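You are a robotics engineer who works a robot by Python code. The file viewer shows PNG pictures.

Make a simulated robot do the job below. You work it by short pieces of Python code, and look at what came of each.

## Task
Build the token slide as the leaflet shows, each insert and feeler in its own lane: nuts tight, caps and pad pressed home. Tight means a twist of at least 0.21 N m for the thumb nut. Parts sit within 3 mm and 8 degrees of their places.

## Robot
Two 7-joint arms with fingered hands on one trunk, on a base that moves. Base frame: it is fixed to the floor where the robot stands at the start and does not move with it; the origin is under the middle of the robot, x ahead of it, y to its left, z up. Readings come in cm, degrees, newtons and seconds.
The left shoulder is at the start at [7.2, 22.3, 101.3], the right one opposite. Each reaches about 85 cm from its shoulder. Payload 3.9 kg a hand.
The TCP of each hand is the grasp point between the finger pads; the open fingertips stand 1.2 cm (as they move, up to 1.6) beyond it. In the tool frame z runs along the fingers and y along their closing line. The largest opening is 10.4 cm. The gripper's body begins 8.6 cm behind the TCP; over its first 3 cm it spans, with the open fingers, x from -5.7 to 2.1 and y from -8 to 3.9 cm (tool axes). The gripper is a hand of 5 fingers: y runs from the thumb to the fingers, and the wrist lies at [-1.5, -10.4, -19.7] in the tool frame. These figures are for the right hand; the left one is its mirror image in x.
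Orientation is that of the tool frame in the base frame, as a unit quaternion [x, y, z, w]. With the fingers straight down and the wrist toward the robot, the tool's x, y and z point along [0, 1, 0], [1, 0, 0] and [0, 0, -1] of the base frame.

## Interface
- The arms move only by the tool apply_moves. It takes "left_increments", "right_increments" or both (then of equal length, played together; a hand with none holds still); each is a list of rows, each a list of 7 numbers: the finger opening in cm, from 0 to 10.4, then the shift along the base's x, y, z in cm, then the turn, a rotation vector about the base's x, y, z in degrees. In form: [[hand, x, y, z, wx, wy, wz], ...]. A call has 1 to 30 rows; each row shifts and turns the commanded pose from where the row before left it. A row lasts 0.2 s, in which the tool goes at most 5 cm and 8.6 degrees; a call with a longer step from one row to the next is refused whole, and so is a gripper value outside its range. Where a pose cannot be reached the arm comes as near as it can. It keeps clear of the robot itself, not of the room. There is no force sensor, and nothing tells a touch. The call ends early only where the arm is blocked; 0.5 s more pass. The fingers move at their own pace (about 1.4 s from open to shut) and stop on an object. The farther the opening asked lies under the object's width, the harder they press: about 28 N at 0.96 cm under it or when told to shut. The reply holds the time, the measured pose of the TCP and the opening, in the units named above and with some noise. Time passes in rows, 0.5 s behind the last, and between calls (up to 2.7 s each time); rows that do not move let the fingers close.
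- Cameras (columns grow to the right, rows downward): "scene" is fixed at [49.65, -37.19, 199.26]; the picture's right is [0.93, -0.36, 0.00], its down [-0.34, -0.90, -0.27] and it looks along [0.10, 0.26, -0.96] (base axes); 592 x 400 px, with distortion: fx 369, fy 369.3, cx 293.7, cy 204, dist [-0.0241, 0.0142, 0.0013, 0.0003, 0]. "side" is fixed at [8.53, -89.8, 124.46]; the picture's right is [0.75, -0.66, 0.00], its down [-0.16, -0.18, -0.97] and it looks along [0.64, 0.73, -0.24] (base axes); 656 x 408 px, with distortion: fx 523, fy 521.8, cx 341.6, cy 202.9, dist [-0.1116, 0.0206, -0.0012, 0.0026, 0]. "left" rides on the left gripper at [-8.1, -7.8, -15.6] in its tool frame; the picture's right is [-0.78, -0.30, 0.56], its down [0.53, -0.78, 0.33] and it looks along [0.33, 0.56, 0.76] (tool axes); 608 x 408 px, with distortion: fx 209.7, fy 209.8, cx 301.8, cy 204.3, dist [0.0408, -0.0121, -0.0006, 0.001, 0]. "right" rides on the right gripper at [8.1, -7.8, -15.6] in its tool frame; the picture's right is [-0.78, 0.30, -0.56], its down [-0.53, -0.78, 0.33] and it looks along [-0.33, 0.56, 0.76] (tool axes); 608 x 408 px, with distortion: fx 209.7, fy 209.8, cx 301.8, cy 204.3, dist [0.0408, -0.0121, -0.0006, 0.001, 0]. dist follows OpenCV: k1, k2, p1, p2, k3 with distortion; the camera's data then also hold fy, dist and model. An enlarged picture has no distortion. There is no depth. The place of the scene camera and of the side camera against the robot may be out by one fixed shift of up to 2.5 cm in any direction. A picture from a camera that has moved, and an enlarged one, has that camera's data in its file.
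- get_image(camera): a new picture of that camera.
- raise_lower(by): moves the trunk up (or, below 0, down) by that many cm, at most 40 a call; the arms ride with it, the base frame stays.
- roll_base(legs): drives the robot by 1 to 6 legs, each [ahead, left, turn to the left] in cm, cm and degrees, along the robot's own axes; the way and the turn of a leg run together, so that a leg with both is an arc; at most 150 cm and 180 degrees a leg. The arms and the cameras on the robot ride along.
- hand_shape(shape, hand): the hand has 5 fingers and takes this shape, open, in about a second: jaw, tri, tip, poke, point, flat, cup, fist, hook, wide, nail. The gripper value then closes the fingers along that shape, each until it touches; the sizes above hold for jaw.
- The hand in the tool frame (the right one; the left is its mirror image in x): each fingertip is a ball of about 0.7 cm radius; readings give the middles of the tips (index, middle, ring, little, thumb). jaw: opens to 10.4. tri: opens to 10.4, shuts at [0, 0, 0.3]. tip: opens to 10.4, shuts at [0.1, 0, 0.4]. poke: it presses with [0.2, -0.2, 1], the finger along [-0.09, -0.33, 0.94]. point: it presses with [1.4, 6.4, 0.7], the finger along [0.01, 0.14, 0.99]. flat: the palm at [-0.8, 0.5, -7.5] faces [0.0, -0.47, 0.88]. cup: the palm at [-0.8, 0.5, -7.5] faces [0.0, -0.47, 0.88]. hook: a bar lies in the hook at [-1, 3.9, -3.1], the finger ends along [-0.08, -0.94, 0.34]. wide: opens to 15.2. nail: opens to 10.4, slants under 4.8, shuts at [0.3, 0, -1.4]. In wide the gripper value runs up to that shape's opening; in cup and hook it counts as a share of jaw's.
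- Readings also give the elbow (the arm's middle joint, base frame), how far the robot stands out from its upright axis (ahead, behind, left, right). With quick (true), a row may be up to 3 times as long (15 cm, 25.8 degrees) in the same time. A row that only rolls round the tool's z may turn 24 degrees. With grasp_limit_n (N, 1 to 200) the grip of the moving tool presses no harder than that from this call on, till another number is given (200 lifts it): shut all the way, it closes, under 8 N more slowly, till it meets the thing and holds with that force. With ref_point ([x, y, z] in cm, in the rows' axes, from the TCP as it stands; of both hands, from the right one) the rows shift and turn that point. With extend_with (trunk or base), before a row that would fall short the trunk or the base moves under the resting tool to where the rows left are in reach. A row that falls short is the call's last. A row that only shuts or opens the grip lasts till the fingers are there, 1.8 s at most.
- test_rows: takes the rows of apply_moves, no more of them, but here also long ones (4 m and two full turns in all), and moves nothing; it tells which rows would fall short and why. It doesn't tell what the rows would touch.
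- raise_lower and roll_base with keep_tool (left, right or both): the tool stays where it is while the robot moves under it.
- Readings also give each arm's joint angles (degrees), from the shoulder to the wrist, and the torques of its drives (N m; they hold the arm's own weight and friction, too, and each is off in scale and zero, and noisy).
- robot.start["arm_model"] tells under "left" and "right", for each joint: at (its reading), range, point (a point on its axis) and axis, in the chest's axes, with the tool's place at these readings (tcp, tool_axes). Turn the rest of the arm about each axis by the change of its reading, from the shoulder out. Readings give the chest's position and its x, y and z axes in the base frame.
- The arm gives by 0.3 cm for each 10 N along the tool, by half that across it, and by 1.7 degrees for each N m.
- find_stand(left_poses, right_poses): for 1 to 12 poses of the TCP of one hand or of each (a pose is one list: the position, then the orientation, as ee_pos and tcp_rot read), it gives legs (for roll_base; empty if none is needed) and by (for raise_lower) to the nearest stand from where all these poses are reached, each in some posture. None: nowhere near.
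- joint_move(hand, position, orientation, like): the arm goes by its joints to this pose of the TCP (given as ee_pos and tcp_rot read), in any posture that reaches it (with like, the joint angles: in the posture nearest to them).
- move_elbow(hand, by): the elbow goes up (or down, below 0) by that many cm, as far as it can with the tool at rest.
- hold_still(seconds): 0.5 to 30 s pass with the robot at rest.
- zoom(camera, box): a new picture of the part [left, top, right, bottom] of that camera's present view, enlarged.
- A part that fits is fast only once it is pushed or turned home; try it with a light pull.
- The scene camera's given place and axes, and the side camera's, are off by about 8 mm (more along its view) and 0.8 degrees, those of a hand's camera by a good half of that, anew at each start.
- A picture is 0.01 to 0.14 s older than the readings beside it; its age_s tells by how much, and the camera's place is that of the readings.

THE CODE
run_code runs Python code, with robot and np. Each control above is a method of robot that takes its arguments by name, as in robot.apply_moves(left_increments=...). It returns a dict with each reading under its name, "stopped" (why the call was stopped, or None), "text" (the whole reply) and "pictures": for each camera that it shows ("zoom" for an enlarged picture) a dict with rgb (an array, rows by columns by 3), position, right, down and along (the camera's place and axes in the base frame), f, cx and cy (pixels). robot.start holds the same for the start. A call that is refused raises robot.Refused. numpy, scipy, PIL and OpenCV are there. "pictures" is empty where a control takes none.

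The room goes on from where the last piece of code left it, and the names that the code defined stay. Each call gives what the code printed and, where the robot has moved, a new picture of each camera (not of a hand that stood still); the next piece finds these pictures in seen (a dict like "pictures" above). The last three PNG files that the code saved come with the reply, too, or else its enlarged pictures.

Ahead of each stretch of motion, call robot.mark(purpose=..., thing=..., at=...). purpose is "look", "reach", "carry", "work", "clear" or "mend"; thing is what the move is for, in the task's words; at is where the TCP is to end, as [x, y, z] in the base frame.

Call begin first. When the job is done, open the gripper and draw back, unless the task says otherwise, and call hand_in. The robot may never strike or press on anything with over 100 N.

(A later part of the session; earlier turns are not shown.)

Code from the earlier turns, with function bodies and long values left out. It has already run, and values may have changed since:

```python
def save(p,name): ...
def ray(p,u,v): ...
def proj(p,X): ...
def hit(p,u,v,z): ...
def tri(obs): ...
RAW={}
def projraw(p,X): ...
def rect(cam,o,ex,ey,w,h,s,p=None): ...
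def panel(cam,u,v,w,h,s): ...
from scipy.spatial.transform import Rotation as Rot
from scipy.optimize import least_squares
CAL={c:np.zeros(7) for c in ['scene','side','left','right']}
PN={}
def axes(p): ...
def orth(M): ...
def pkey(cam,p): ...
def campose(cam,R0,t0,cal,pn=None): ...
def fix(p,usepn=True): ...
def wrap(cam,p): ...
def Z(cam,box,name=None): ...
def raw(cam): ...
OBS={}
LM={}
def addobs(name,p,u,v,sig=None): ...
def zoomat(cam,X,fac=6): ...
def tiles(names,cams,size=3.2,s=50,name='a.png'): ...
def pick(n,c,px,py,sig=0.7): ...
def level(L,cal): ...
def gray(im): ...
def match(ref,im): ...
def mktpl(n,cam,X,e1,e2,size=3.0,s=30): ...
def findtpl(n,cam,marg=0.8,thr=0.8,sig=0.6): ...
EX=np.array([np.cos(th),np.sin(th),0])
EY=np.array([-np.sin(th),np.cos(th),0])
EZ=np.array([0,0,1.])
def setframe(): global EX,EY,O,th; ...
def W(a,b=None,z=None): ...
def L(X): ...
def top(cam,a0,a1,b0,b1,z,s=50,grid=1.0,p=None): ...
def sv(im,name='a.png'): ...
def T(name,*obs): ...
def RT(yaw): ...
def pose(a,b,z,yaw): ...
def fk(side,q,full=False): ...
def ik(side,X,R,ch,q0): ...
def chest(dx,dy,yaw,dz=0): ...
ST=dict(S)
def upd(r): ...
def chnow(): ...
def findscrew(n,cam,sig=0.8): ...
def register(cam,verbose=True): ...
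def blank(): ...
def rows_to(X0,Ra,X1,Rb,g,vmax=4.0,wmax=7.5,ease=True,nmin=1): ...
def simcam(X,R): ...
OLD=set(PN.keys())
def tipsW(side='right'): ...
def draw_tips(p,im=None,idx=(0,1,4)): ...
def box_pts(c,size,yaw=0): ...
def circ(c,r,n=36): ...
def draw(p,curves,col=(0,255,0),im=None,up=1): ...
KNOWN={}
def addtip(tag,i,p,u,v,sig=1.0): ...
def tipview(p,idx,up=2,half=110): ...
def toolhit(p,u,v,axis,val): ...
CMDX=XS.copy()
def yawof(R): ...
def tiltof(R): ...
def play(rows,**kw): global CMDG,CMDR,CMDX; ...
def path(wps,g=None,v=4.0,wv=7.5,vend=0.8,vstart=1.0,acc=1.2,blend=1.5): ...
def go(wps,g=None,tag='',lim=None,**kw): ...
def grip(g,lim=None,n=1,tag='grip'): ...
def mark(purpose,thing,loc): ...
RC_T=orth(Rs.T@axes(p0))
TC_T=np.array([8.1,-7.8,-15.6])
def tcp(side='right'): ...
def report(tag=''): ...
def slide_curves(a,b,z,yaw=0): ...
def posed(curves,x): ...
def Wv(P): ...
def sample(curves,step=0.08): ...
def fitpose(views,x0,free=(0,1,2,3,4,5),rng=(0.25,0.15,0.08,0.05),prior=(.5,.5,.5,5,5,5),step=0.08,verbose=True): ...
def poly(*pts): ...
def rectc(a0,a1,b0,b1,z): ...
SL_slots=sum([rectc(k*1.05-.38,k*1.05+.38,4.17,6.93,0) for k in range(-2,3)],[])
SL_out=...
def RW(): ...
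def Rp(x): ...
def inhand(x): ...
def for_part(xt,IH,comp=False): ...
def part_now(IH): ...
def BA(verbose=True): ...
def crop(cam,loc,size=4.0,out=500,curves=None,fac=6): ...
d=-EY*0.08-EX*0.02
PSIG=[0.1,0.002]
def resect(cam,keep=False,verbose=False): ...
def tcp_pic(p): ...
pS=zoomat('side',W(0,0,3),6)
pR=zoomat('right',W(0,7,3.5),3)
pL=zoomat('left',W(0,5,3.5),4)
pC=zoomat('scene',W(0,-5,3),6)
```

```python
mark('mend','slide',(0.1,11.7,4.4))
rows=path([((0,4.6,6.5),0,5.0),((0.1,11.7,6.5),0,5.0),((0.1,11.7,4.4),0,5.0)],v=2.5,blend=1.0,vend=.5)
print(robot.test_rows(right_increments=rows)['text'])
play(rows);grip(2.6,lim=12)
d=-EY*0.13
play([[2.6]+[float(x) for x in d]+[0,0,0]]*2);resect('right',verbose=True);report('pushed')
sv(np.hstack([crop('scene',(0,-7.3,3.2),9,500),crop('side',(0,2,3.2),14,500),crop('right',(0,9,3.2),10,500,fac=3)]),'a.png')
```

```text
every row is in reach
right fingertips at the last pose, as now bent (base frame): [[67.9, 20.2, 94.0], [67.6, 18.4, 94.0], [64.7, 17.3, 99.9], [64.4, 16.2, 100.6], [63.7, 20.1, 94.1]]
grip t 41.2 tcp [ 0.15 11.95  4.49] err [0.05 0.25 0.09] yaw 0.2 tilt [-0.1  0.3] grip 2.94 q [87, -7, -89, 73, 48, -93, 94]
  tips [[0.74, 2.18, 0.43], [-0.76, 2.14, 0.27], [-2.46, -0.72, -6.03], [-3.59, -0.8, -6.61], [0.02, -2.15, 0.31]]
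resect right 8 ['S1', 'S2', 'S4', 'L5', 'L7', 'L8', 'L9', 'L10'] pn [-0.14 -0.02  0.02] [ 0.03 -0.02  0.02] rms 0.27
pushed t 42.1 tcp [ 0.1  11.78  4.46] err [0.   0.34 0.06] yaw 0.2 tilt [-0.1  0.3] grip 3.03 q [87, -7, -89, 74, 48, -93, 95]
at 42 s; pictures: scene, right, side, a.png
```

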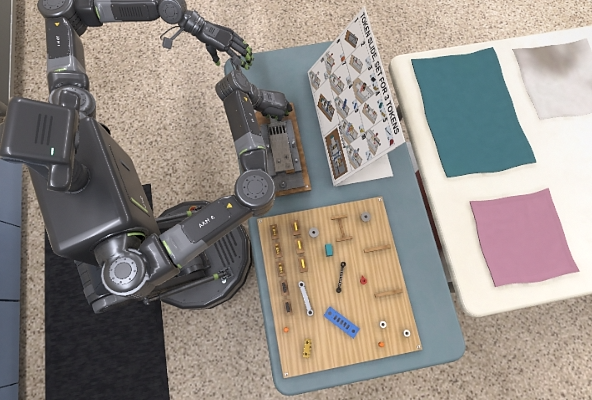

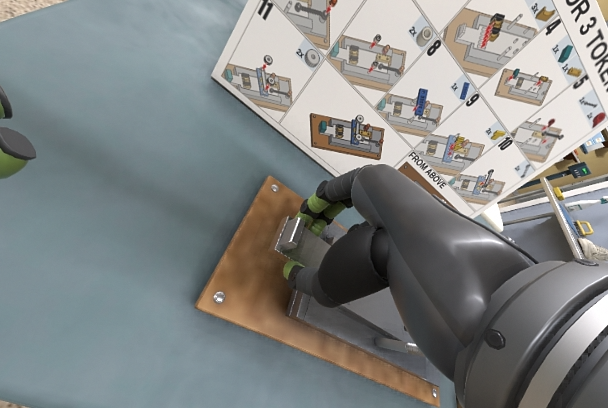

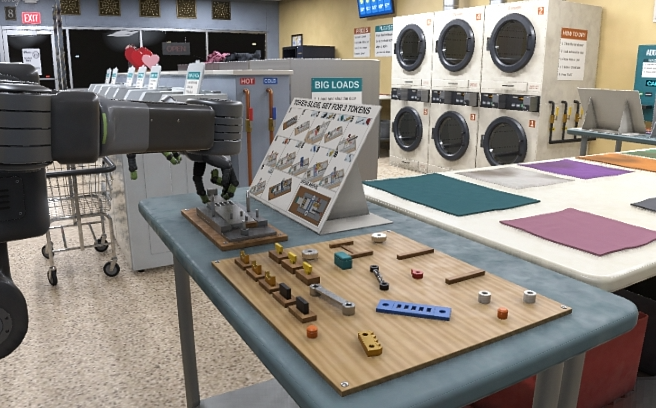

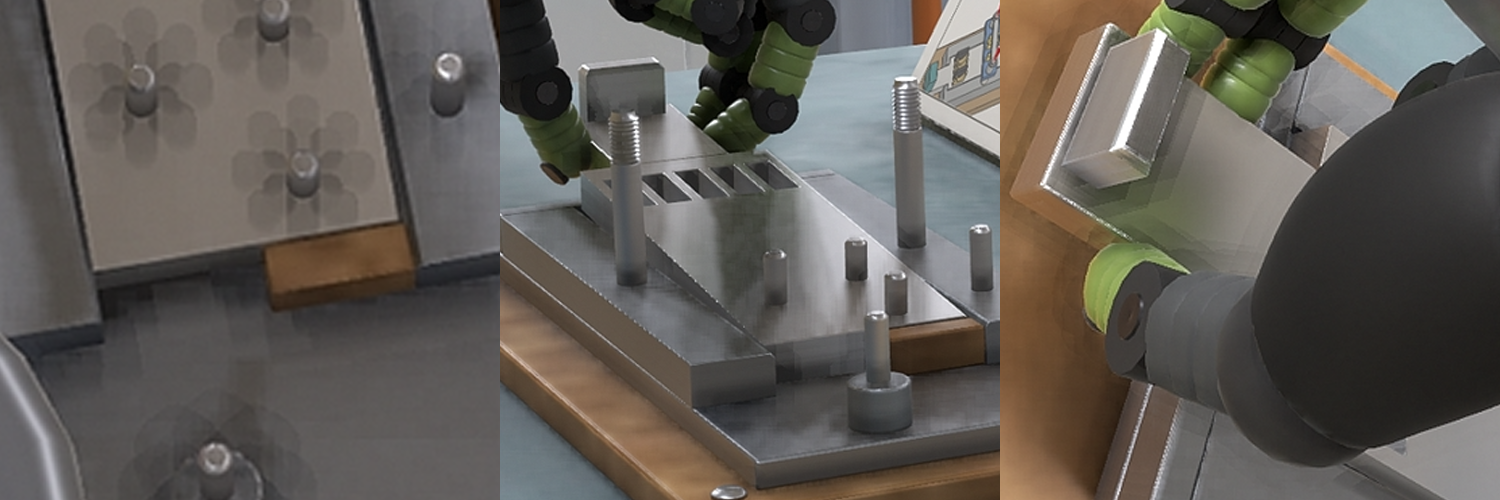

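```python
d=(-EZ*1.42+EY*0.14-EX*0.07)/4;w=-EX*4.0/4
play([[2.6]+[float(x) for x in np.r_[d,w]]]*4);resect('right');report('lowered')
sv(np.hstack([crop('scene',(0,-7.3,3.2),9,500),crop('side',(0,2,3.2),14,500),crop('left',(0,9,3.2),10,500,fac=5)]),'a.png')
```

```text
lowered t 43.3 tcp [ 0.01 11.82  3.16] err [-0.02  0.24  0.18] yaw -0.1 tilt [0.  3.9] grip 3.04 q [86, -10, -91, 70, 48, -94, 93]
at 43 s; pictures: scene, right, side, a.png
```

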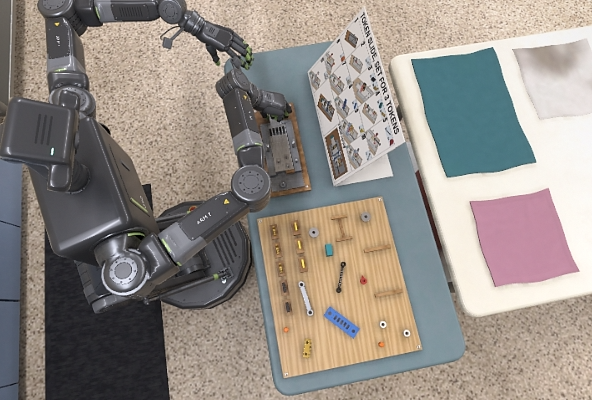

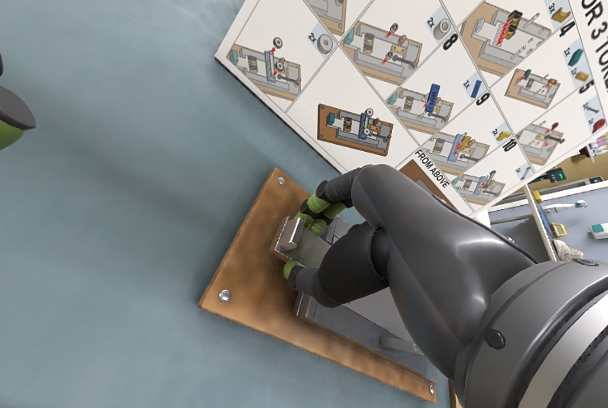

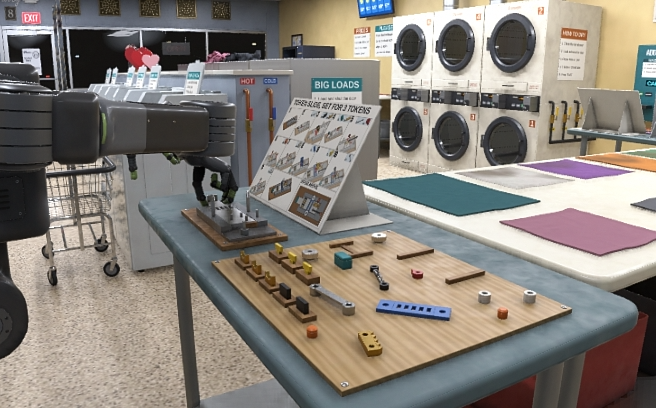

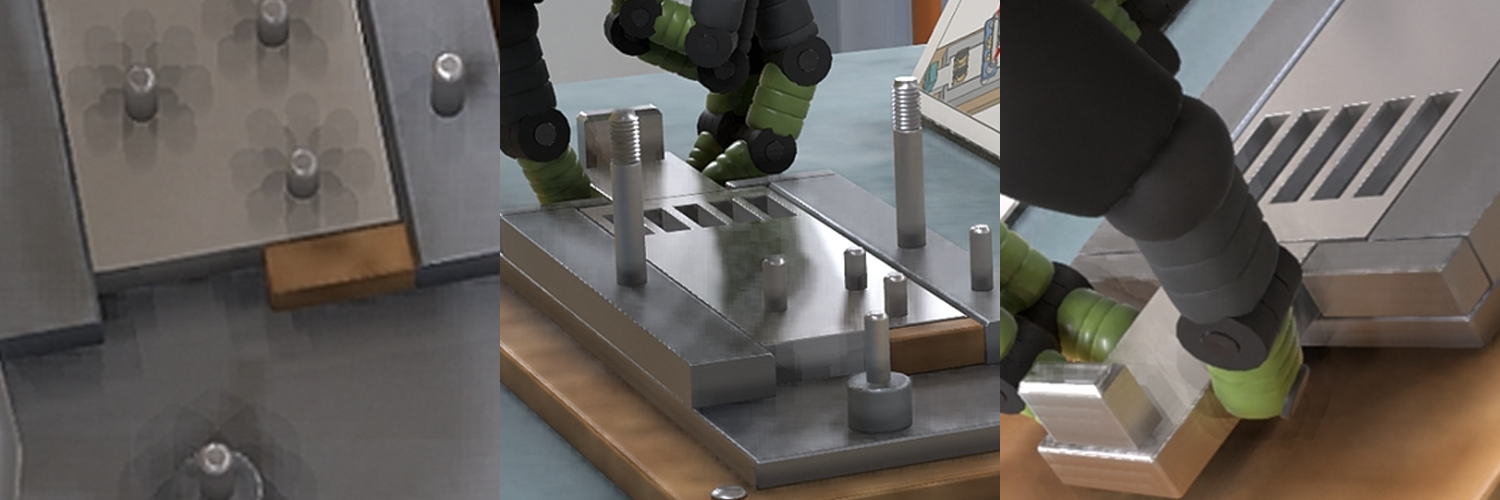

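```python
for c in ('scene','side'): raw(c)
def two(loc,fac=6): return zoomat('scene',W(loc),fac),zoomat('side',W(loc),fac)
def boxvis(la,lb,h,p,x,z0=0):
    """visible edges of an upright box (top at z0, height h) seen from picture p; x is its rough pose"""
    R=Rot.from_euler('xyz',np.array(x[3:6]) if len(x)>3 else [0,0,0],degrees=True).as_matrix();c=R.T@(L(p['position'])-np.array(x[:3]))
    A,B=la/2,lb/2;cs=rectc(-A,A,-B,B,z0)
    va=np.sign(c[0]) if abs(c[0])>A else 0;vb=np.sign(c[1]) if abs(c[1])>B else 0
    if h>0:
        for sa in(-1,1):
            for sb in(-1,1):
                if sa==va or sb==vb: cs+=poly((sa*A,sb*B,z0),(sa*A,sb*B,z0-h))
    return cs
HOLD=[];PARTS={}
ims=[]
for nm,a,b,zt in [('g1',-6.5,-25.5,1.8),('g2',-6.5,-30.9,1.8),('g3',-6.5,-36.3,1.8),('k1',-6.5,-41.7,1.8),('k2',-6.5,-47.1,1.8),('f1',0,-25.5,2.2),('f2',0,-30.9,2.2),('f3',0,-36.3,2.2)]:
    pc,psd=two((a,b,2))
    xh=fitpose([(p,boxvis(2.2,4.4,zt-.85,p,(a,b,zt))) for p in (pc,psd)],[a,b,zt,0,0,0],free=(0,1,2,5),verbose=False);HOLD.append(xh)
    if nm[0]=='f': dims=(.5,2.4,.8);z=3.8
    else: dims=(.65,2.6,1.3);z=3.2
    def mdl(p):
        cs=boxvis(*dims,p,(a,b,z))
        if nm[0]=='g': cs=cs[1:]+rectc(-.325,.325,-1.3,-.97,0)+rectc(-.325,.325,.97,1.3,0)
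        return cs
    x=fitpose([(p,mdl(p)) for p in (pc,psd)],[xh[0],xh[1],z,0,0,0],free=(0,1,2,5),step=.04,verbose=False);PARTS[nm]=x
    print(nm,xh.round(2),x.round(2))
    if nm in('g2','k1','f2'):
        ims.append(np.vstack([crop(c,(a,b,2.3),5.5,450,posed(mdl(p),x)+posed(boxvis(2.2,4.4,zt-.85,p,(a,b,zt)),xh)) for c,p in (('scene',pc),('side',psd))]))
sv(np.hstack(ims),'a.png')
```

```text
g1 [ -6.51 -25.35   1.69   0.     0.    -0.17] [ -6.5  -25.22   3.28   0.     0.    -0.18]
g2 [ -6.49 -30.71   1.65   0.     0.    -0.07] [ -6.48 -30.67   3.16   0.     0.     0.16]
g3 [ -6.5  -36.25   1.68   0.     0.     0.1 ] [ -6.49 -36.22   3.25   0.     0.     0.28]
k1 [ -6.5  -41.69   1.65   0.     0.    -0.15] [ -6.54 -41.81   3.32   0.     0.     0.32]
k2 [ -6.5  -47.24   1.66   0.     0.    -0.21] [ -6.54 -47.3    3.32   0.     0.     0.44]
f1 [  0.01 -25.21   2.06   0.     0.    -0.22] [  0.01 -25.21   3.61   0.     0.    -0.44]
f2 [  0.02 -30.7    2.05   0.     0.    -0.06] [  0.01 -30.71   3.6    0.     0.    -0.21]
f3 [  0.   -36.22   2.05   0.     0.    -0.02] [  0.01 -36.22   3.6    0.     0.    -0.25]
at 43 s; pictures: a.png
```

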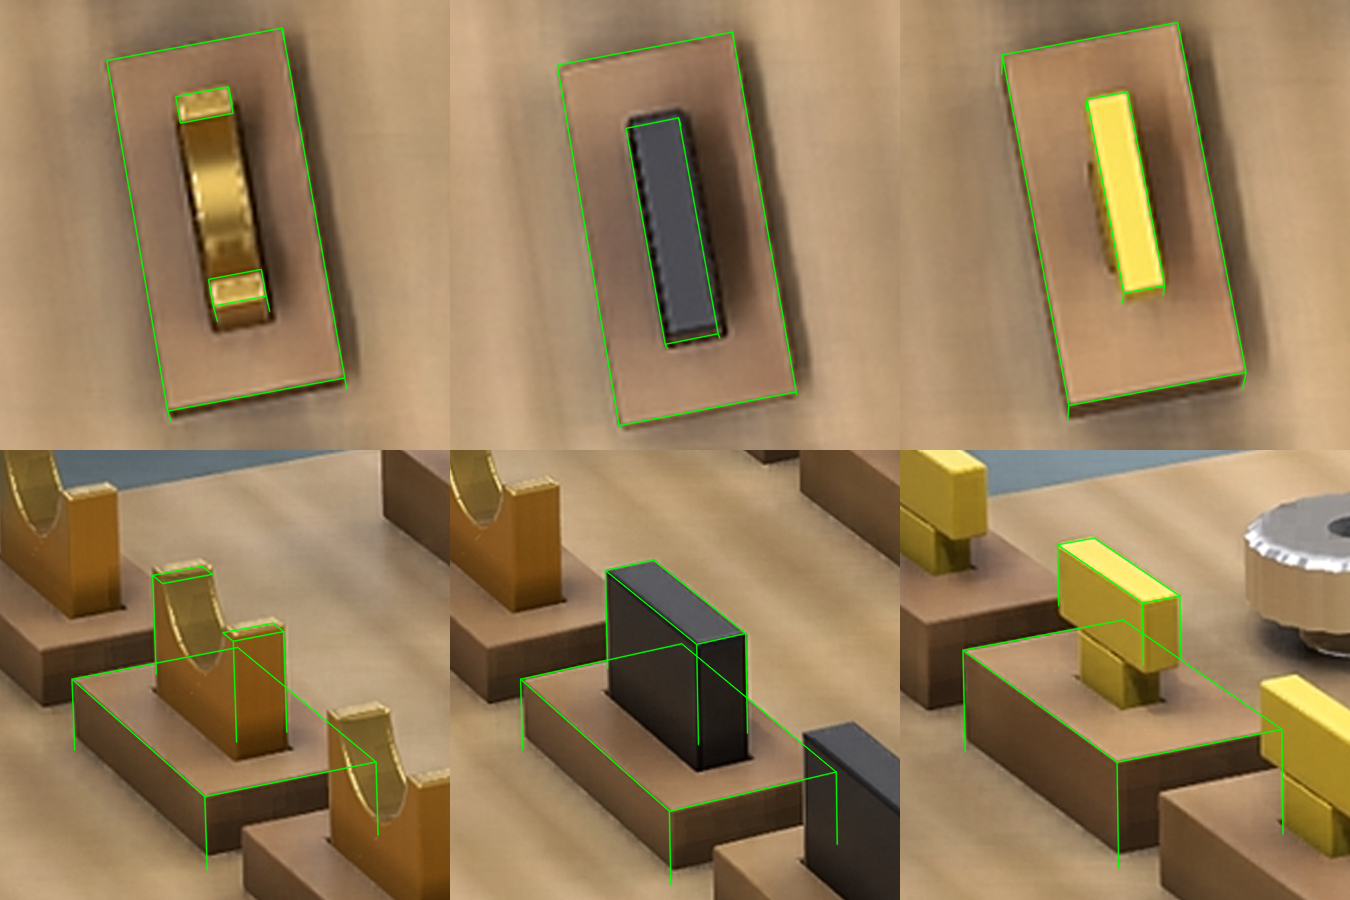

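```python
for i,n in enumerate(['g1','g2','g3','k1','k2']): PARTS[n]=np.array([-6.5,-25.21-5.5*i,3.25,0,0,0])
for i,n in enumerate(['f1','f2','f3']): PARTS[n]=np.array([0.01,-25.21-5.5*i,3.6,0,0,0])
mark('clear','slide',(0,10,11.5))
grip(4.6,tag='open')
go([((0,11.7,7),0),((-1,9,11.5),8)],v=3)
r=upd(robot.hand_shape(shape='tip',hand='right'));CMDG=10.4;print(r['right_fingertips'])
mark('reach','blank insert',(-6.5,-41.71,3.2))
rows=path([((-3,-8,12),40,7),((-6.5,-41.71,9.5),90,3.6),((-6.5,-41.71,5.4),90,3.6)],blend=3)
print(len(rows),robot.test_rows(right_increments=rows)['text'])
play(rows);resect('right',keep=True,verbose=True);report('pre');print(ST['right_fingertips'])
raw('side');raw('scene')
p=zoomat('right',W(-6.5,-41.71,4),3);im=draw(p,posed(boxvis(.65,2.6,1.6,p,PARTS['k1']),PARTS['k1']));sv(draw_tips(p,im),'a.png')
p=zoomat('side',W(-6.5,-41.71,5));sv(draw_tips(p,idx=range(5)),'b.png')
```

```text
open t 44.8 tcp [-0.   11.85  3.05] err [-0.03  0.27  0.07] yaw -0.1 tilt [0.1 4. ] grip 4.59 q [86, -10, -91, 70, 48, -94, 93]
  tips [[0.89, 3.04, 0.46], [-0.87, 2.96, 0.4], [-2.47, -0.75, -5.65], [-3.64, -0.76, -6.31], [0.02, -3.13, 0.2]]
 t 46.4 tcp [-0.91  9.18 11.57] err [0.09 0.18 0.07] yaw 7.8 tilt [-0.3 -0.1] grip 4.61 q [96, 0, -87, 86, 56, -94, 91]
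[[0.08, 5.83, 0.36], [-0.94, -0.41, -4.34], [-2.47, -0.75, -5.65], [-3.68, -0.84, -6.21], [0.04, -5.96, 0.24]]
17 every row is in reach
right fingertips at the last pose, as now bent (base frame): [[50.6, -26.0, 95.2], [50.5, -32.2, 99.9], [52.0, -32.8, 101.0], [53.2, -33.1, 101.6], [48.6, -37.5, 95.3]]
resect right 15 ['B1', 'S3', 'S4', 'L0', 'L1', 'L3', 'L4', 'L5', 'L6', 'L7', 'L8', 'L9', 'L10', 'L11', 'L12'] pn [-0.09 -0.11  0.02] [-0.09 -0.08 -0.01] rms 0.41
pre t 52.1 tcp [ -6.62 -41.52   5.6 ] err [-0.12  0.19  0.2 ] yaw 89.8 tilt [-0.3 -0.3] grip 3.56 q [79, 96, -82, 114, 123, -66, -66]
[[0.0, 2.47, 0.36], [-0.94, -0.36, -4.69], [-2.55, -0.67, -5.44], [-3.61, -0.79, -6.18], [0.03, -2.61, 0.29]]
at 52 s; pictures: scene, right, side, a.png, b.png
```

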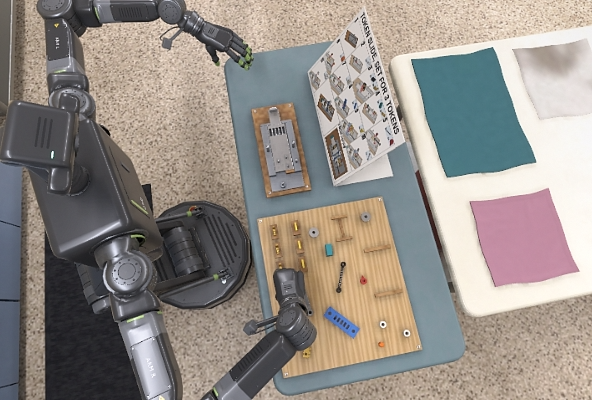

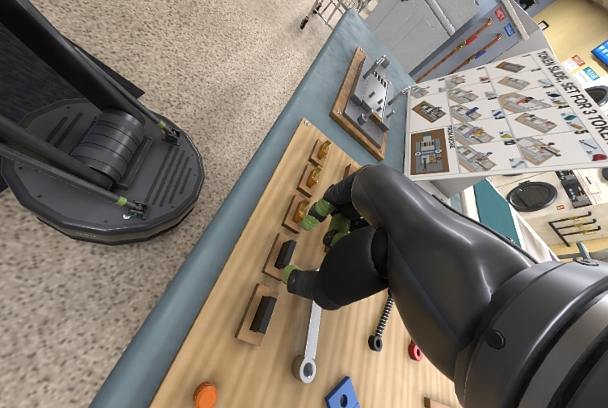

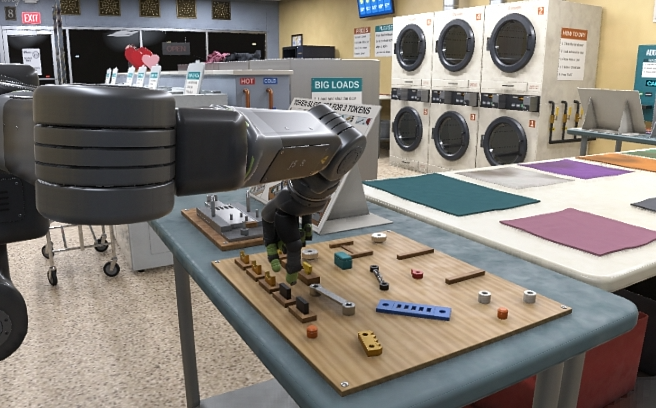

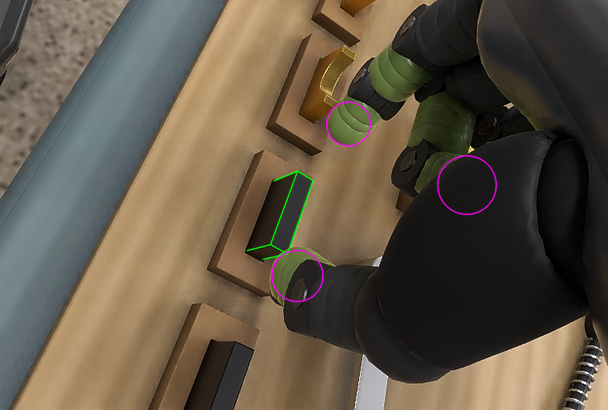

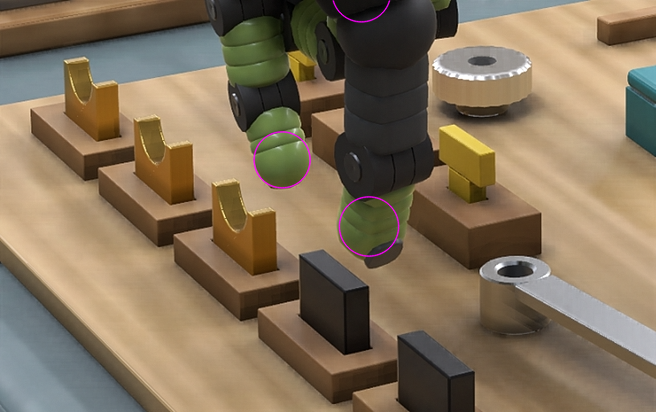

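```python
resect('left',verbose=True)
def fitslide(x0,cams=('scene','left','side')):
    vs=[]
    for c in cams:
        p=zoomat(c,W(0,3,3.2),{'scene':5,'left':4,'side':6,'right':3}[c]);vs.append((p,SL_slots+poly((-1.65,9.5,0),(-1.65,13.5,0),(1.65,13.5,0),(1.65,9.5,0))+poly((-2.8,-8,0),(0,-8,0))))
    return fitpose(vs,x0,free=(0,1,2,5),rng=(.15,.08,.05)),vs
XSL,vs=fitslide([0,.72,3.2,0,0,0])
sv(np.hstack([crop(c,(0,6.3,3.2),7,500,posed(SL_slots+SL_out,XSL)) for c in ('scene','left','side')]),'a.png')
def bias(): return L(tcp()[0])-L(CMDX)
B=bias()
go([(np.array([-6.5,-41.71+.05,3.25])-B,90)],v=1.2,vend=.5,tag='down')
grip(0,lim=10)
BA_=np.array([0,0.2,0.1])
lane=lambda k:(posed([np.array([[k*1.05,5.55,0]])],XSL)[0][0])
tg=lane(2);print(tg)
mark('carry','blank insert',tg+[0,0,1.2])
c0=L(CMDX)
go([(c0+[0,0,3],90),(c0+[1,8,7.5],90),((tg[0],-3,11),90),((tg[0],tg[1]-.2,10.5),90),(np.array([tg[0],tg[1]-.05,3.2+2.4+.45])-BA_,90)],blend=2.5,vend=.6,tag='hover')
print(ST['right_fingertips'])
resect('right',keep=True,verbose=True);resect('left');report()
t=L(tcp()[0]);x0=np.r_[t+[0,.05,0],0,0,0]
def insmodel(p,x,gold=False):
    cs=boxvis(.65,2.6,2.4,p,x)
    c=L(p['position'])-np.array(x[:3]);sa=np.sign(c[0]);sb=np.sign(c[1])
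    cs+=poly((sa*.325,-1.3,-2.4),(sa*.325,1.3,-2.4))+poly((-.325,sb*1.3,-2.4),(.325,sb*1.3,-2.4))
    if gold: cs=cs[1:]+rectc(-.325,.325,-1.3,-.97,0)+rectc(-.325,.325,.97,1.3,0)
    return cs
sv(np.hstack([crop(c,x0[:3]-[0,0,1.6],5.5,500,posed(insmodel(RAW[c],x0),x0)+posed(SL_slots,XSL),fac=5 if c=='right' else 6) for c in ('right','left','side')]),'b.png')
```

```text
resect left 14 ['S1', 'S2', 'S4', 'L0', 'L1', 'L2', 'L3', 'L4', 'L5', 'L7', 'L8', 'L10', 'L11', 'L12'] pn [-0.06 -0.07 -0.12] [ 0.02 -0.02 -0.02] rms 0.21
fit [-0.04  0.76  3.23  0.    0.    0.05] [('scene', 554, 0.79), ('left', 330, 0.63), ('side', 432, 0.9)]
down t 53.0 tcp [ -6.36 -41.69   3.26] err [0.01 0.16 0.21] yaw 90.0 tilt [-0.2 -0.2] grip 3.56 q [77, 96, -84, 113, 122, -63, -69]
grip t 54.2 tcp [ -6.35 -41.68   3.29] err [0.03 0.18 0.24] yaw 89.9 tilt [-0.2 -0.2] grip 2.3 q [77, 96, -84, 113, 122, -63, -69]
  tips [[0.06, 1.74, 0.41], [-0.87, -0.36, -5.04], [-2.55, -0.73, -5.74], [-3.56, -0.75, -6.38], [0.03, -1.88, 0.31]]
[2.054 6.31  3.233]
hover t 58.9 tcp [2.03 6.21 6.09] err [-0.03  0.15  0.14] yaw 89.8 tilt [-0.1 -0. ] grip 2.25 q [88, 16, -88, 77, 97, -54, -17]
[[0.06, 1.74, 0.41], [-0.79, -0.28, -5.83], [-2.49, -0.29, -6.64], [-3.69, -0.42, -7.01], [0.03, -1.88, 0.31]]
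resect right 3 ['S1', 'L3', 'L6'] pn [-0.11  0.12 -0.05] [-0.1   0.02  0.07] rms 0.44
 t 58.9 tcp [1.89 6.31 6.04] err [-0.16  0.25  0.09] yaw 89.9 tilt [-0.1  0.1] grip 2.25 q [88, 16, -88, 77, 97, -54, -17]
at 59 s; pictures: scene, right, side, a.png, b.png
```

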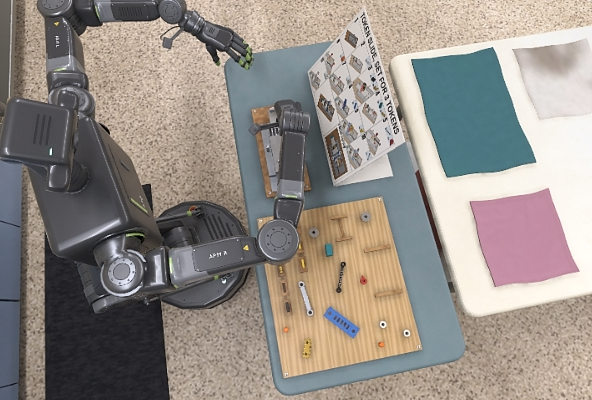

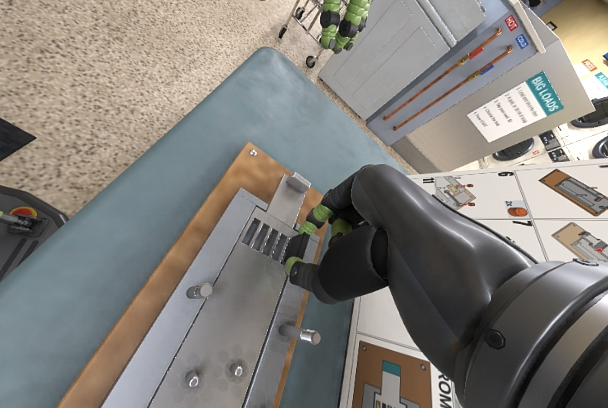

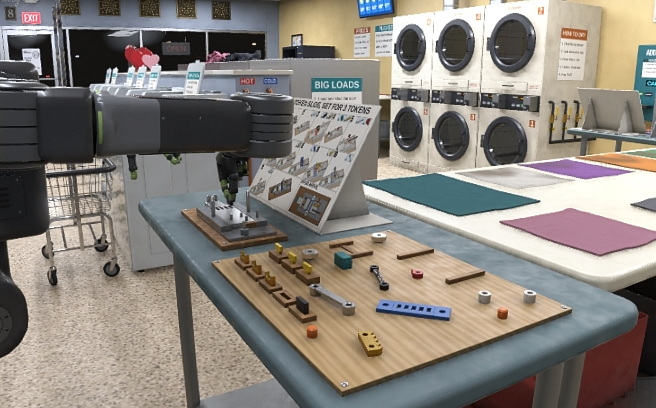

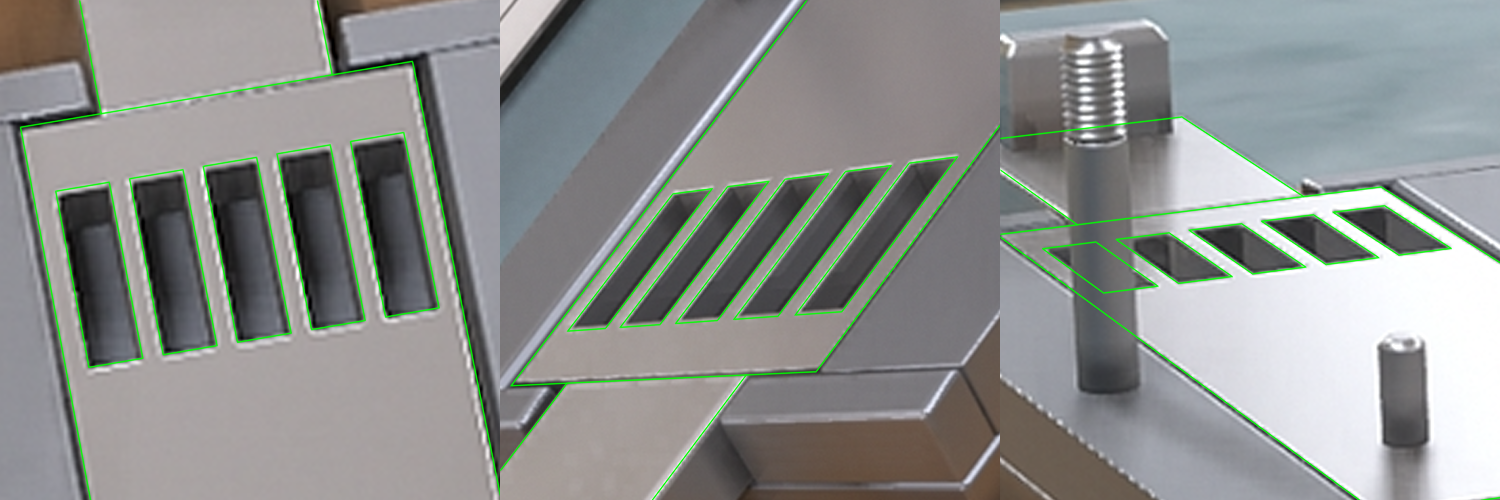

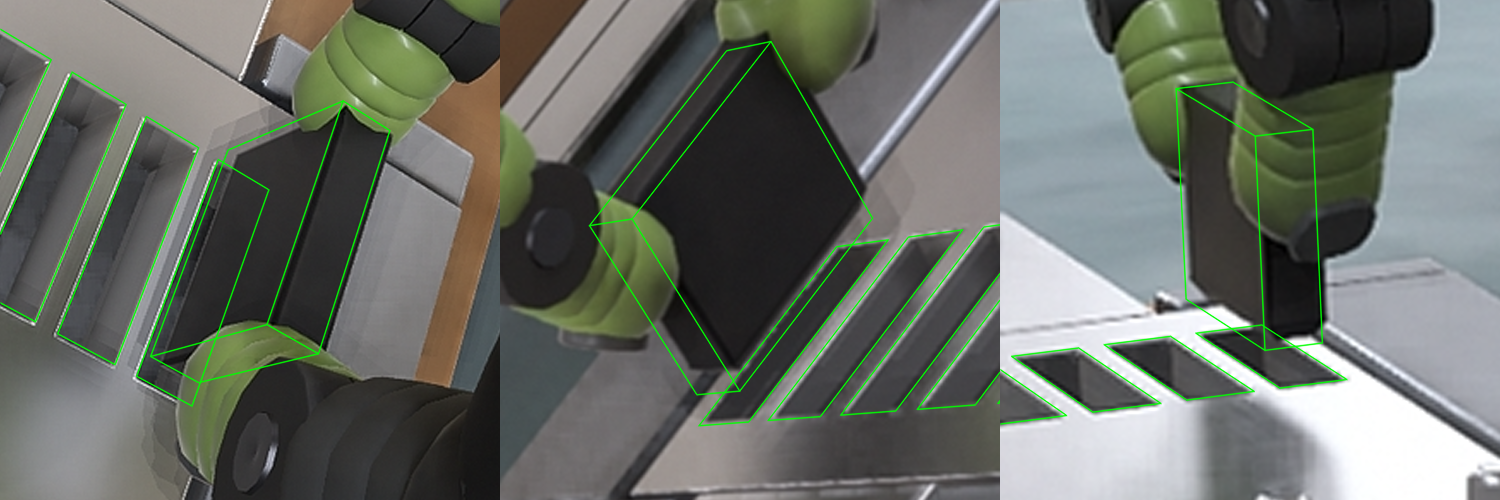

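```python
def refine(cam,loc,curves,fac=3,verbose=True):
    p=zoomat(cam,W(loc),fac)
    x=fitpose([(p,curves)],np.zeros(6),free=(0,1,2),rng=(.12,.07,.04),prior=(.06,.06,.06,1,1,1),verbose=False)
    k=RAW[cam]['key'];PN[k]=PN.get(k,np.zeros(6)).copy();PN[k][:3]-=RW()@x[:3];fix(RAW[cam])
    if verbose: print('refine',cam,x[:3].round(3))
def insmodel(p,x,gold=False,h=2.2):
    cs=boxvis(.65,2.6,h,p,x)
    c=L(p['position'])-np.array(x[:3]);sa=np.sign(c[0]);sb=np.sign(c[1])
    cs+=poly((sa*.325,-1.3,-h),(sa*.325,1.3,-h))+poly((-.325,sb*1.3,-h),(.325,sb*1.3,-h))
    if gold: cs=cs[1:]+rectc(-.325,.325,-1.3,-.97,0)+rectc(-.325,.325,.97,1.3,0)
    return cs
def slots(ks): return posed(sum([rectc(k*1.05-.38,k*1.05+.38,4.17,6.93,0) for k in ks],[]),XSL)
def unhide(p,curves,x,r=(0.85,0.95)):
    """drop the model's pieces that the pinching finger and thumb hide"""
    P,D=sample(curves,.08);X=Wv(posed([P],x)[0]);o=p['position'];keep=np.ones(len(P),bool)
    Xt,Rt=tcp();tp=np.array(ST['right_fingertips'])
    sph=[]
    for i,rr,dd in ((0,r[0],(0,.6,-.8)),(4,r[1],(0,-.4,-.92))):
        for s in (0,.6,1.2,1.8): sph.append((Xt+Rt@(tp[i]+np.array(dd)*s),rr))
    for c,rr in sph:
        d=X-o;l=np.linalg.norm(d,axis=1);d/=l[:,None];s=np.clip((c-o)@d.T,0,l)
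        keep&=np.linalg.norm(o+d*s[:,None]-c,axis=1)>rr
    return [np.array([a-b*.04,a+b*.04]) for a,b in zip(P[keep],D[keep])]
for c in ('right','left'): refine(c,(0,6.3,3.2),slots([-2,-1,0,1]))
for h in (2.1,2.2,2.3):
    vs=[]
    for c in ('right','left','side'):
        p=zoomat(c,W(x0[:3]-[0,0,1.2]),5 if c=='right' else 6);vs.append((p,unhide(p,insmodel(p,x0,h=h),x0)))
    x=fitpose(vs,x0,rng=(.2,.12,.07,.04),step=.04)
    if h==2.2: xi=x
sv(np.hstack([crop(c,x0[:3]-[0,0,1.6],5.5,500,posed(m,xi)+slots(range(-2,3)),fac=5 if c=='right' else 6) for c,(p,m) in zip(('right','left','side'),[(p,unhide(p,insmodel(p,xi),xi)) for p,_ in vs])]),'a.png')
```

```text
refine right [ 0.004  0.002 -0.079]
refine left [-0.03  -0.008 -0.043]
fit [ 2.04  6.28  6.   -0.84  4.03 -0.41] [('right', 122, 0.96), ('left', 83, 0.83), ('side', 81, 0.69)]
fit [ 1.96  6.29  6.13 -1.17  1.54 -0.37] [('right', 125, 0.94), ('left', 112, 0.9), ('side', 105, 0.87)]
fit [ 1.89  6.26  6.2  -0.01 -0.82 -0.43] [('right', 121, 0.93), ('left', 135, 0.78), ('side', 110, 0.81)]
at 59 s; pictures: a.png
```

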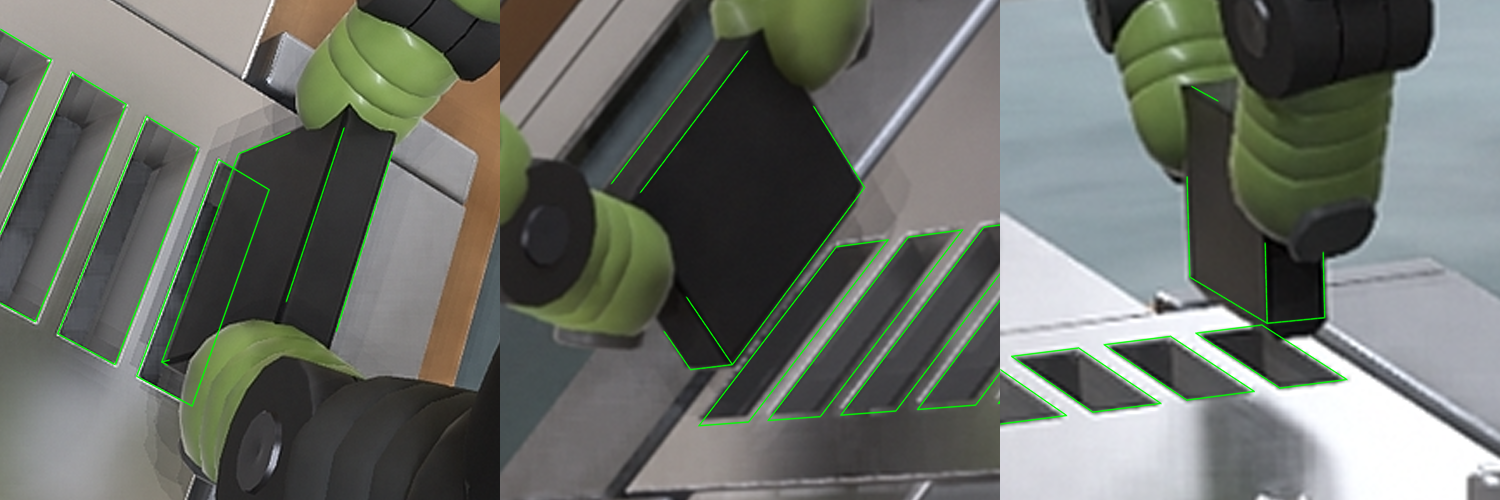

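```python
def meas_ins(gold,free_slots,x0=None):
    resect('right');resect('left');raw('side')
    for c in ('right','left'): refine(c,(0,6.3,3.2),slots(free_slots)+posed(poly((-2.8,8,0),(-2.8,2,0))+poly((-1.65,9.8,0),(-1.65,13,0)),XSL),verbose=False)
    t=L(tcp()[0])
    if x0 is None: x0=np.r_[t+[0.02,-.03,0.05],0,0,0]
    vs=[]
    for c in ('right','left','side'):
        p=zoomat(c,W(x0[:3]-[0,0,1.2]),5 if c=='right' else 6);vs.append((p,unhide(p,insmodel(p,x0,gold,h=2.25),x0)))
    x=fitpose(vs,x0,rng=(.2,.12,.07,.04),step=.04,prior=(.3,.3,.3,2,2,2))
    sv(np.hstack([crop(p['cam'],x0[:3]-[0,0,1.6],5.5,450,posed(unhide(p,insmodel(p,x,gold,h=2.25),x),x)+slots(free_slots),fac=5 if p['cam']=='right' else 6) for p,_ in vs]),'a.png')
    print('tcp',t.round(2),'bias',bias().round(2))
    return x
def lower_ins(x,k,dz_extra=0.0):
    IH=inhand(x);tg=lane(k)
    w1=for_part((tg[0],tg[1],x[2]-.15,0,0,XSL[5]),IH,comp=True);w2=for_part((tg[0],tg[1],4.47+dz_extra,0,0,XSL[5]),IH,comp=True)
    go([w1,w2],v=.5,vstart=.25,vend=.25,acc=.12,blend=.05,tag='lowered')
    resect('right');print('after resect bias',bias().round(2),'part',part_now(IH).round(2),ST['right_fingertips'][0],ST['right_fingertips'][4])
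    raw('left');sv(np.hstack([crop(c,(tg[0],tg[1],3.8),5.5,450,fac=5 if c=='right' else 6) for c in ('right','left','side')]),'b.png')
xi=meas_ins(False,[-2,-1,0,1])
lower_ins(xi,2)
```

```text
fit [ 1.96  6.25  6.15 -0.26  1.38  0.01] [('right', 107, 0.92), ('left', 143, 0.85), ('side', 82, 0.82)]
tcp [1.9  6.31 6.11] bias [-0.15  0.25  0.16]
lowered t 60.0 tcp [2.18 6.37 4.41] err [0.03 0.25 0.14] yaw 89.9 tilt [-1.1 -0.3] grip 2.25 q [87, 17, -89, 78, 95, -52, -17]
after resect bias [-0.22  0.08  0.27] part [ 1.99  6.14  4.57  0.22  0.39 -0.09] [0.06, 1.74, 0.41] [0.03, -1.88, 0.31]
at 60 s; pictures: scene, right, side, a.png, b.png
```

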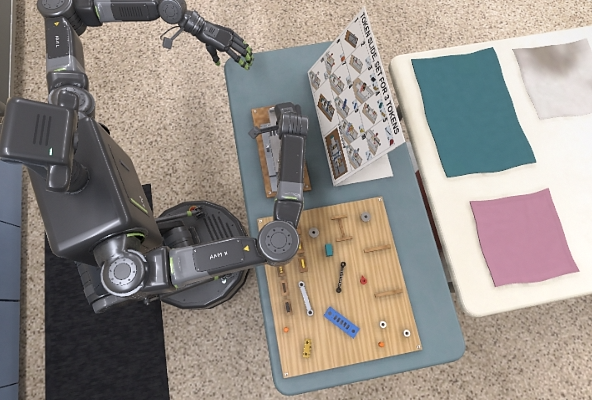

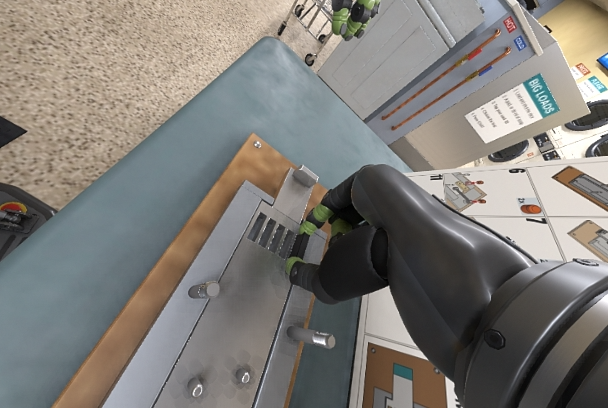

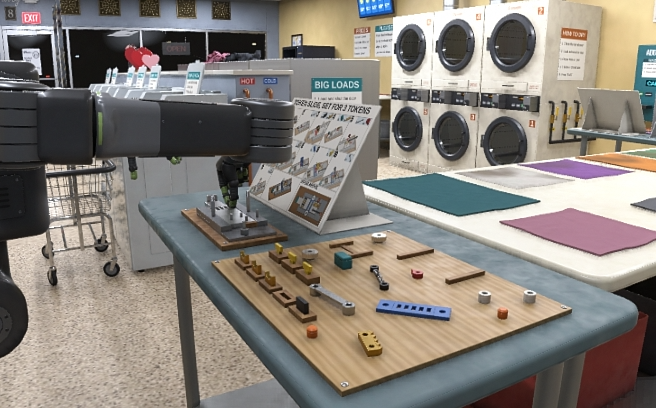

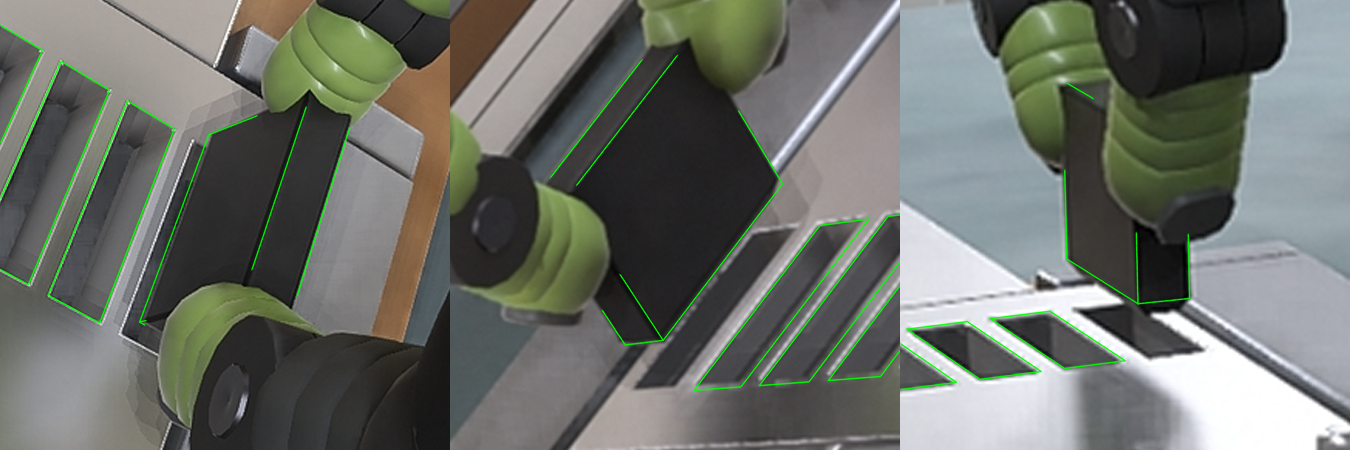

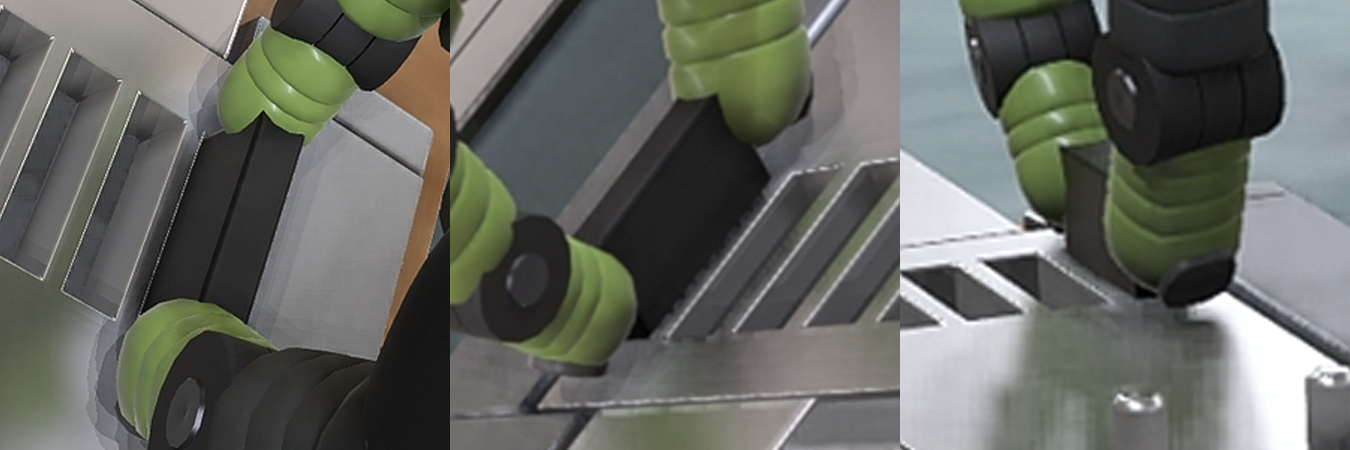

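```python
BP=np.array([-0.04,0.2,0.2]);BA_=np.array([-0.15,0.22,0.15])
def fetch_ins(nm,k,what,prev):
    x=PARTS[nm];c=L(CMDX)
    mark('clear',prev,c+[0,0,3])
    play([[3.6,0,0,0.08,0,0,0],[3.6,0,0,0,0,0,0],[3.6,0,0,0,0,0,0]])
    g=np.array([x[0],x[1]+.05,3.22])-BP
    mark('reach',what,g)
    go([(np.r_[c[:2],10.8],90),((c[0]-1,-4,11.2),90),(np.r_[g[:2],8.5],90),(g,90)],g=3.6,blend=2.5,vend=.45,tag='at part')
    play([[0,0,0,0,0,0,0]],grasp_limit_n=10);print('grip',ST['right_grip_width'],ST['right_fingertips'][0],ST['right_fingertips'][4])
    assert 1.9<ST['right_grip_width']<2.8
    tg=lane(k);mark('carry',what,tg+[0,0,1.2])
    go([(g+[0,0,3.5],90),((g[0]+2,g[1]+7,10.8),90),((tg[0],-3,11.3),90),((tg[0],tg[1]-.2,10.8),90),(np.array([tg[0],tg[1]+.03,6.05])-BA_,90)],blend=2.5,vend=.6,vstart=.6,tag='hover')
fetch_ins('g1',1,'token insert','blank insert')
xi=meas_ins(True,[-2,-1,0])
```

```text
at part t 65.9 tcp [ -6.46 -24.94   3.19] err [-0.    0.42  0.17] yaw 90.0 tilt [-0.1  0.1] grip 3.36 q [81, 74, -87, 122, 103, -53, -33]
grip 1.95 [0.02, 1.63, 0.39] [-0.08, -2.04, 0.32]
hover t 71.2 tcp [0.85 6.23 5.88] err [-0.3   0.11 -0.02] yaw 90.0 tilt [-0.   0.2] grip 1.94 q [89, 17, -88, 80, 96, -55, -14]
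fit [ 0.83  6.11  6.02 -0.23 -0.01  0.16] [('right', 32, 0.88), ('left', 89, 0.8), ('side', 101, 0.8)]
tcp [0.83 6.36 6.05] bias [-0.32  0.24  0.15]
at 71 s; pictures: scene, right, side, a.png
```

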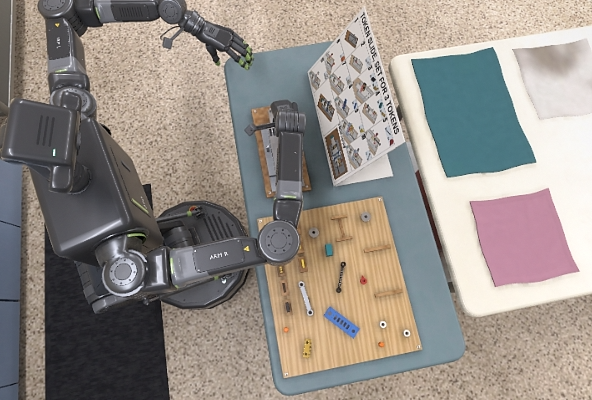

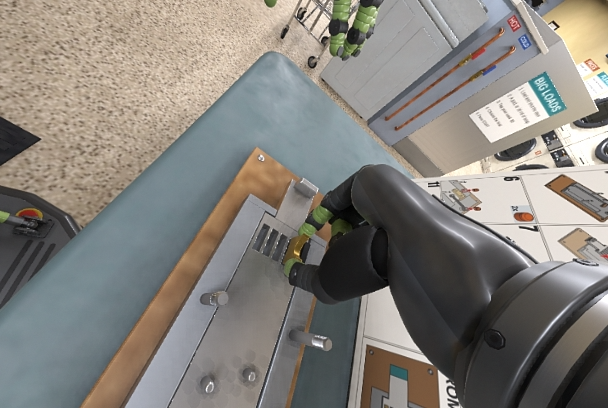

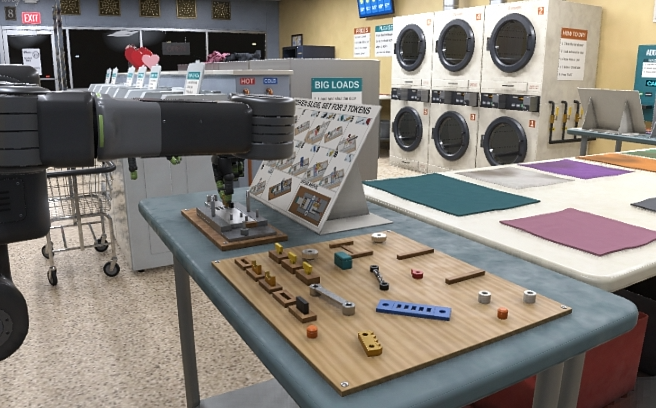

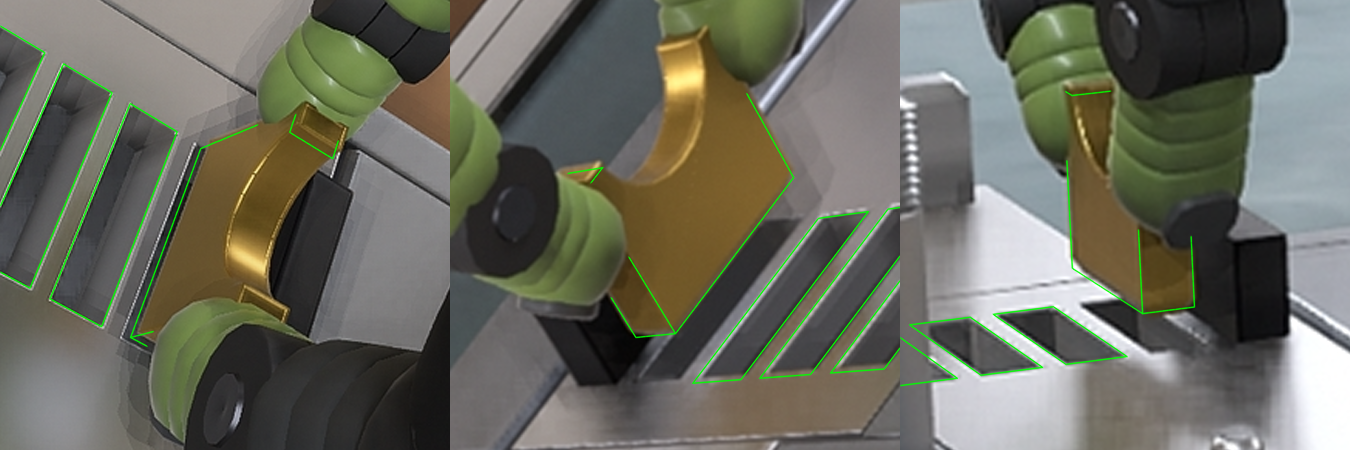

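```python
def align_ins(x,k,gold,free,ztop):
    IH=inhand(x);tg=lane(k)
    w1=for_part((tg[0],tg[1],ztop,x[3]*.5,x[4]*.5,XSL[5]),IH,comp=True)
    go([w1],v=.3,vstart=.25,vend=.2,tag='aligned')
    x=meas_ins(gold,free,np.r_[tg[:2],ztop,0,0,0]);print('off',(x[:2]-tg[:2]).round(3));return x
xi=align_ins(xi,1,True,[-2,-1,0],5.68)
```

```text
aligned t 72.0 tcp [1.16 6.64 5.57] err [-0.17  0.32  0.01] yaw 90.0 tilt [-0.1 -0.2] grip 1.94 q [89, 17, -88, 79, 95, -54, -15]
fit [ 1.06  6.31  5.72  1.77 -1.34  0.18] [('right', 75, 0.99), ('left', 89, 0.96), ('side', 130, 0.82)]
tcp [1.11 6.59 5.67] bias [-0.22  0.27  0.11]
off [ 0.061 -0.002]
at 72 s; pictures: scene, right, side, a.png
```

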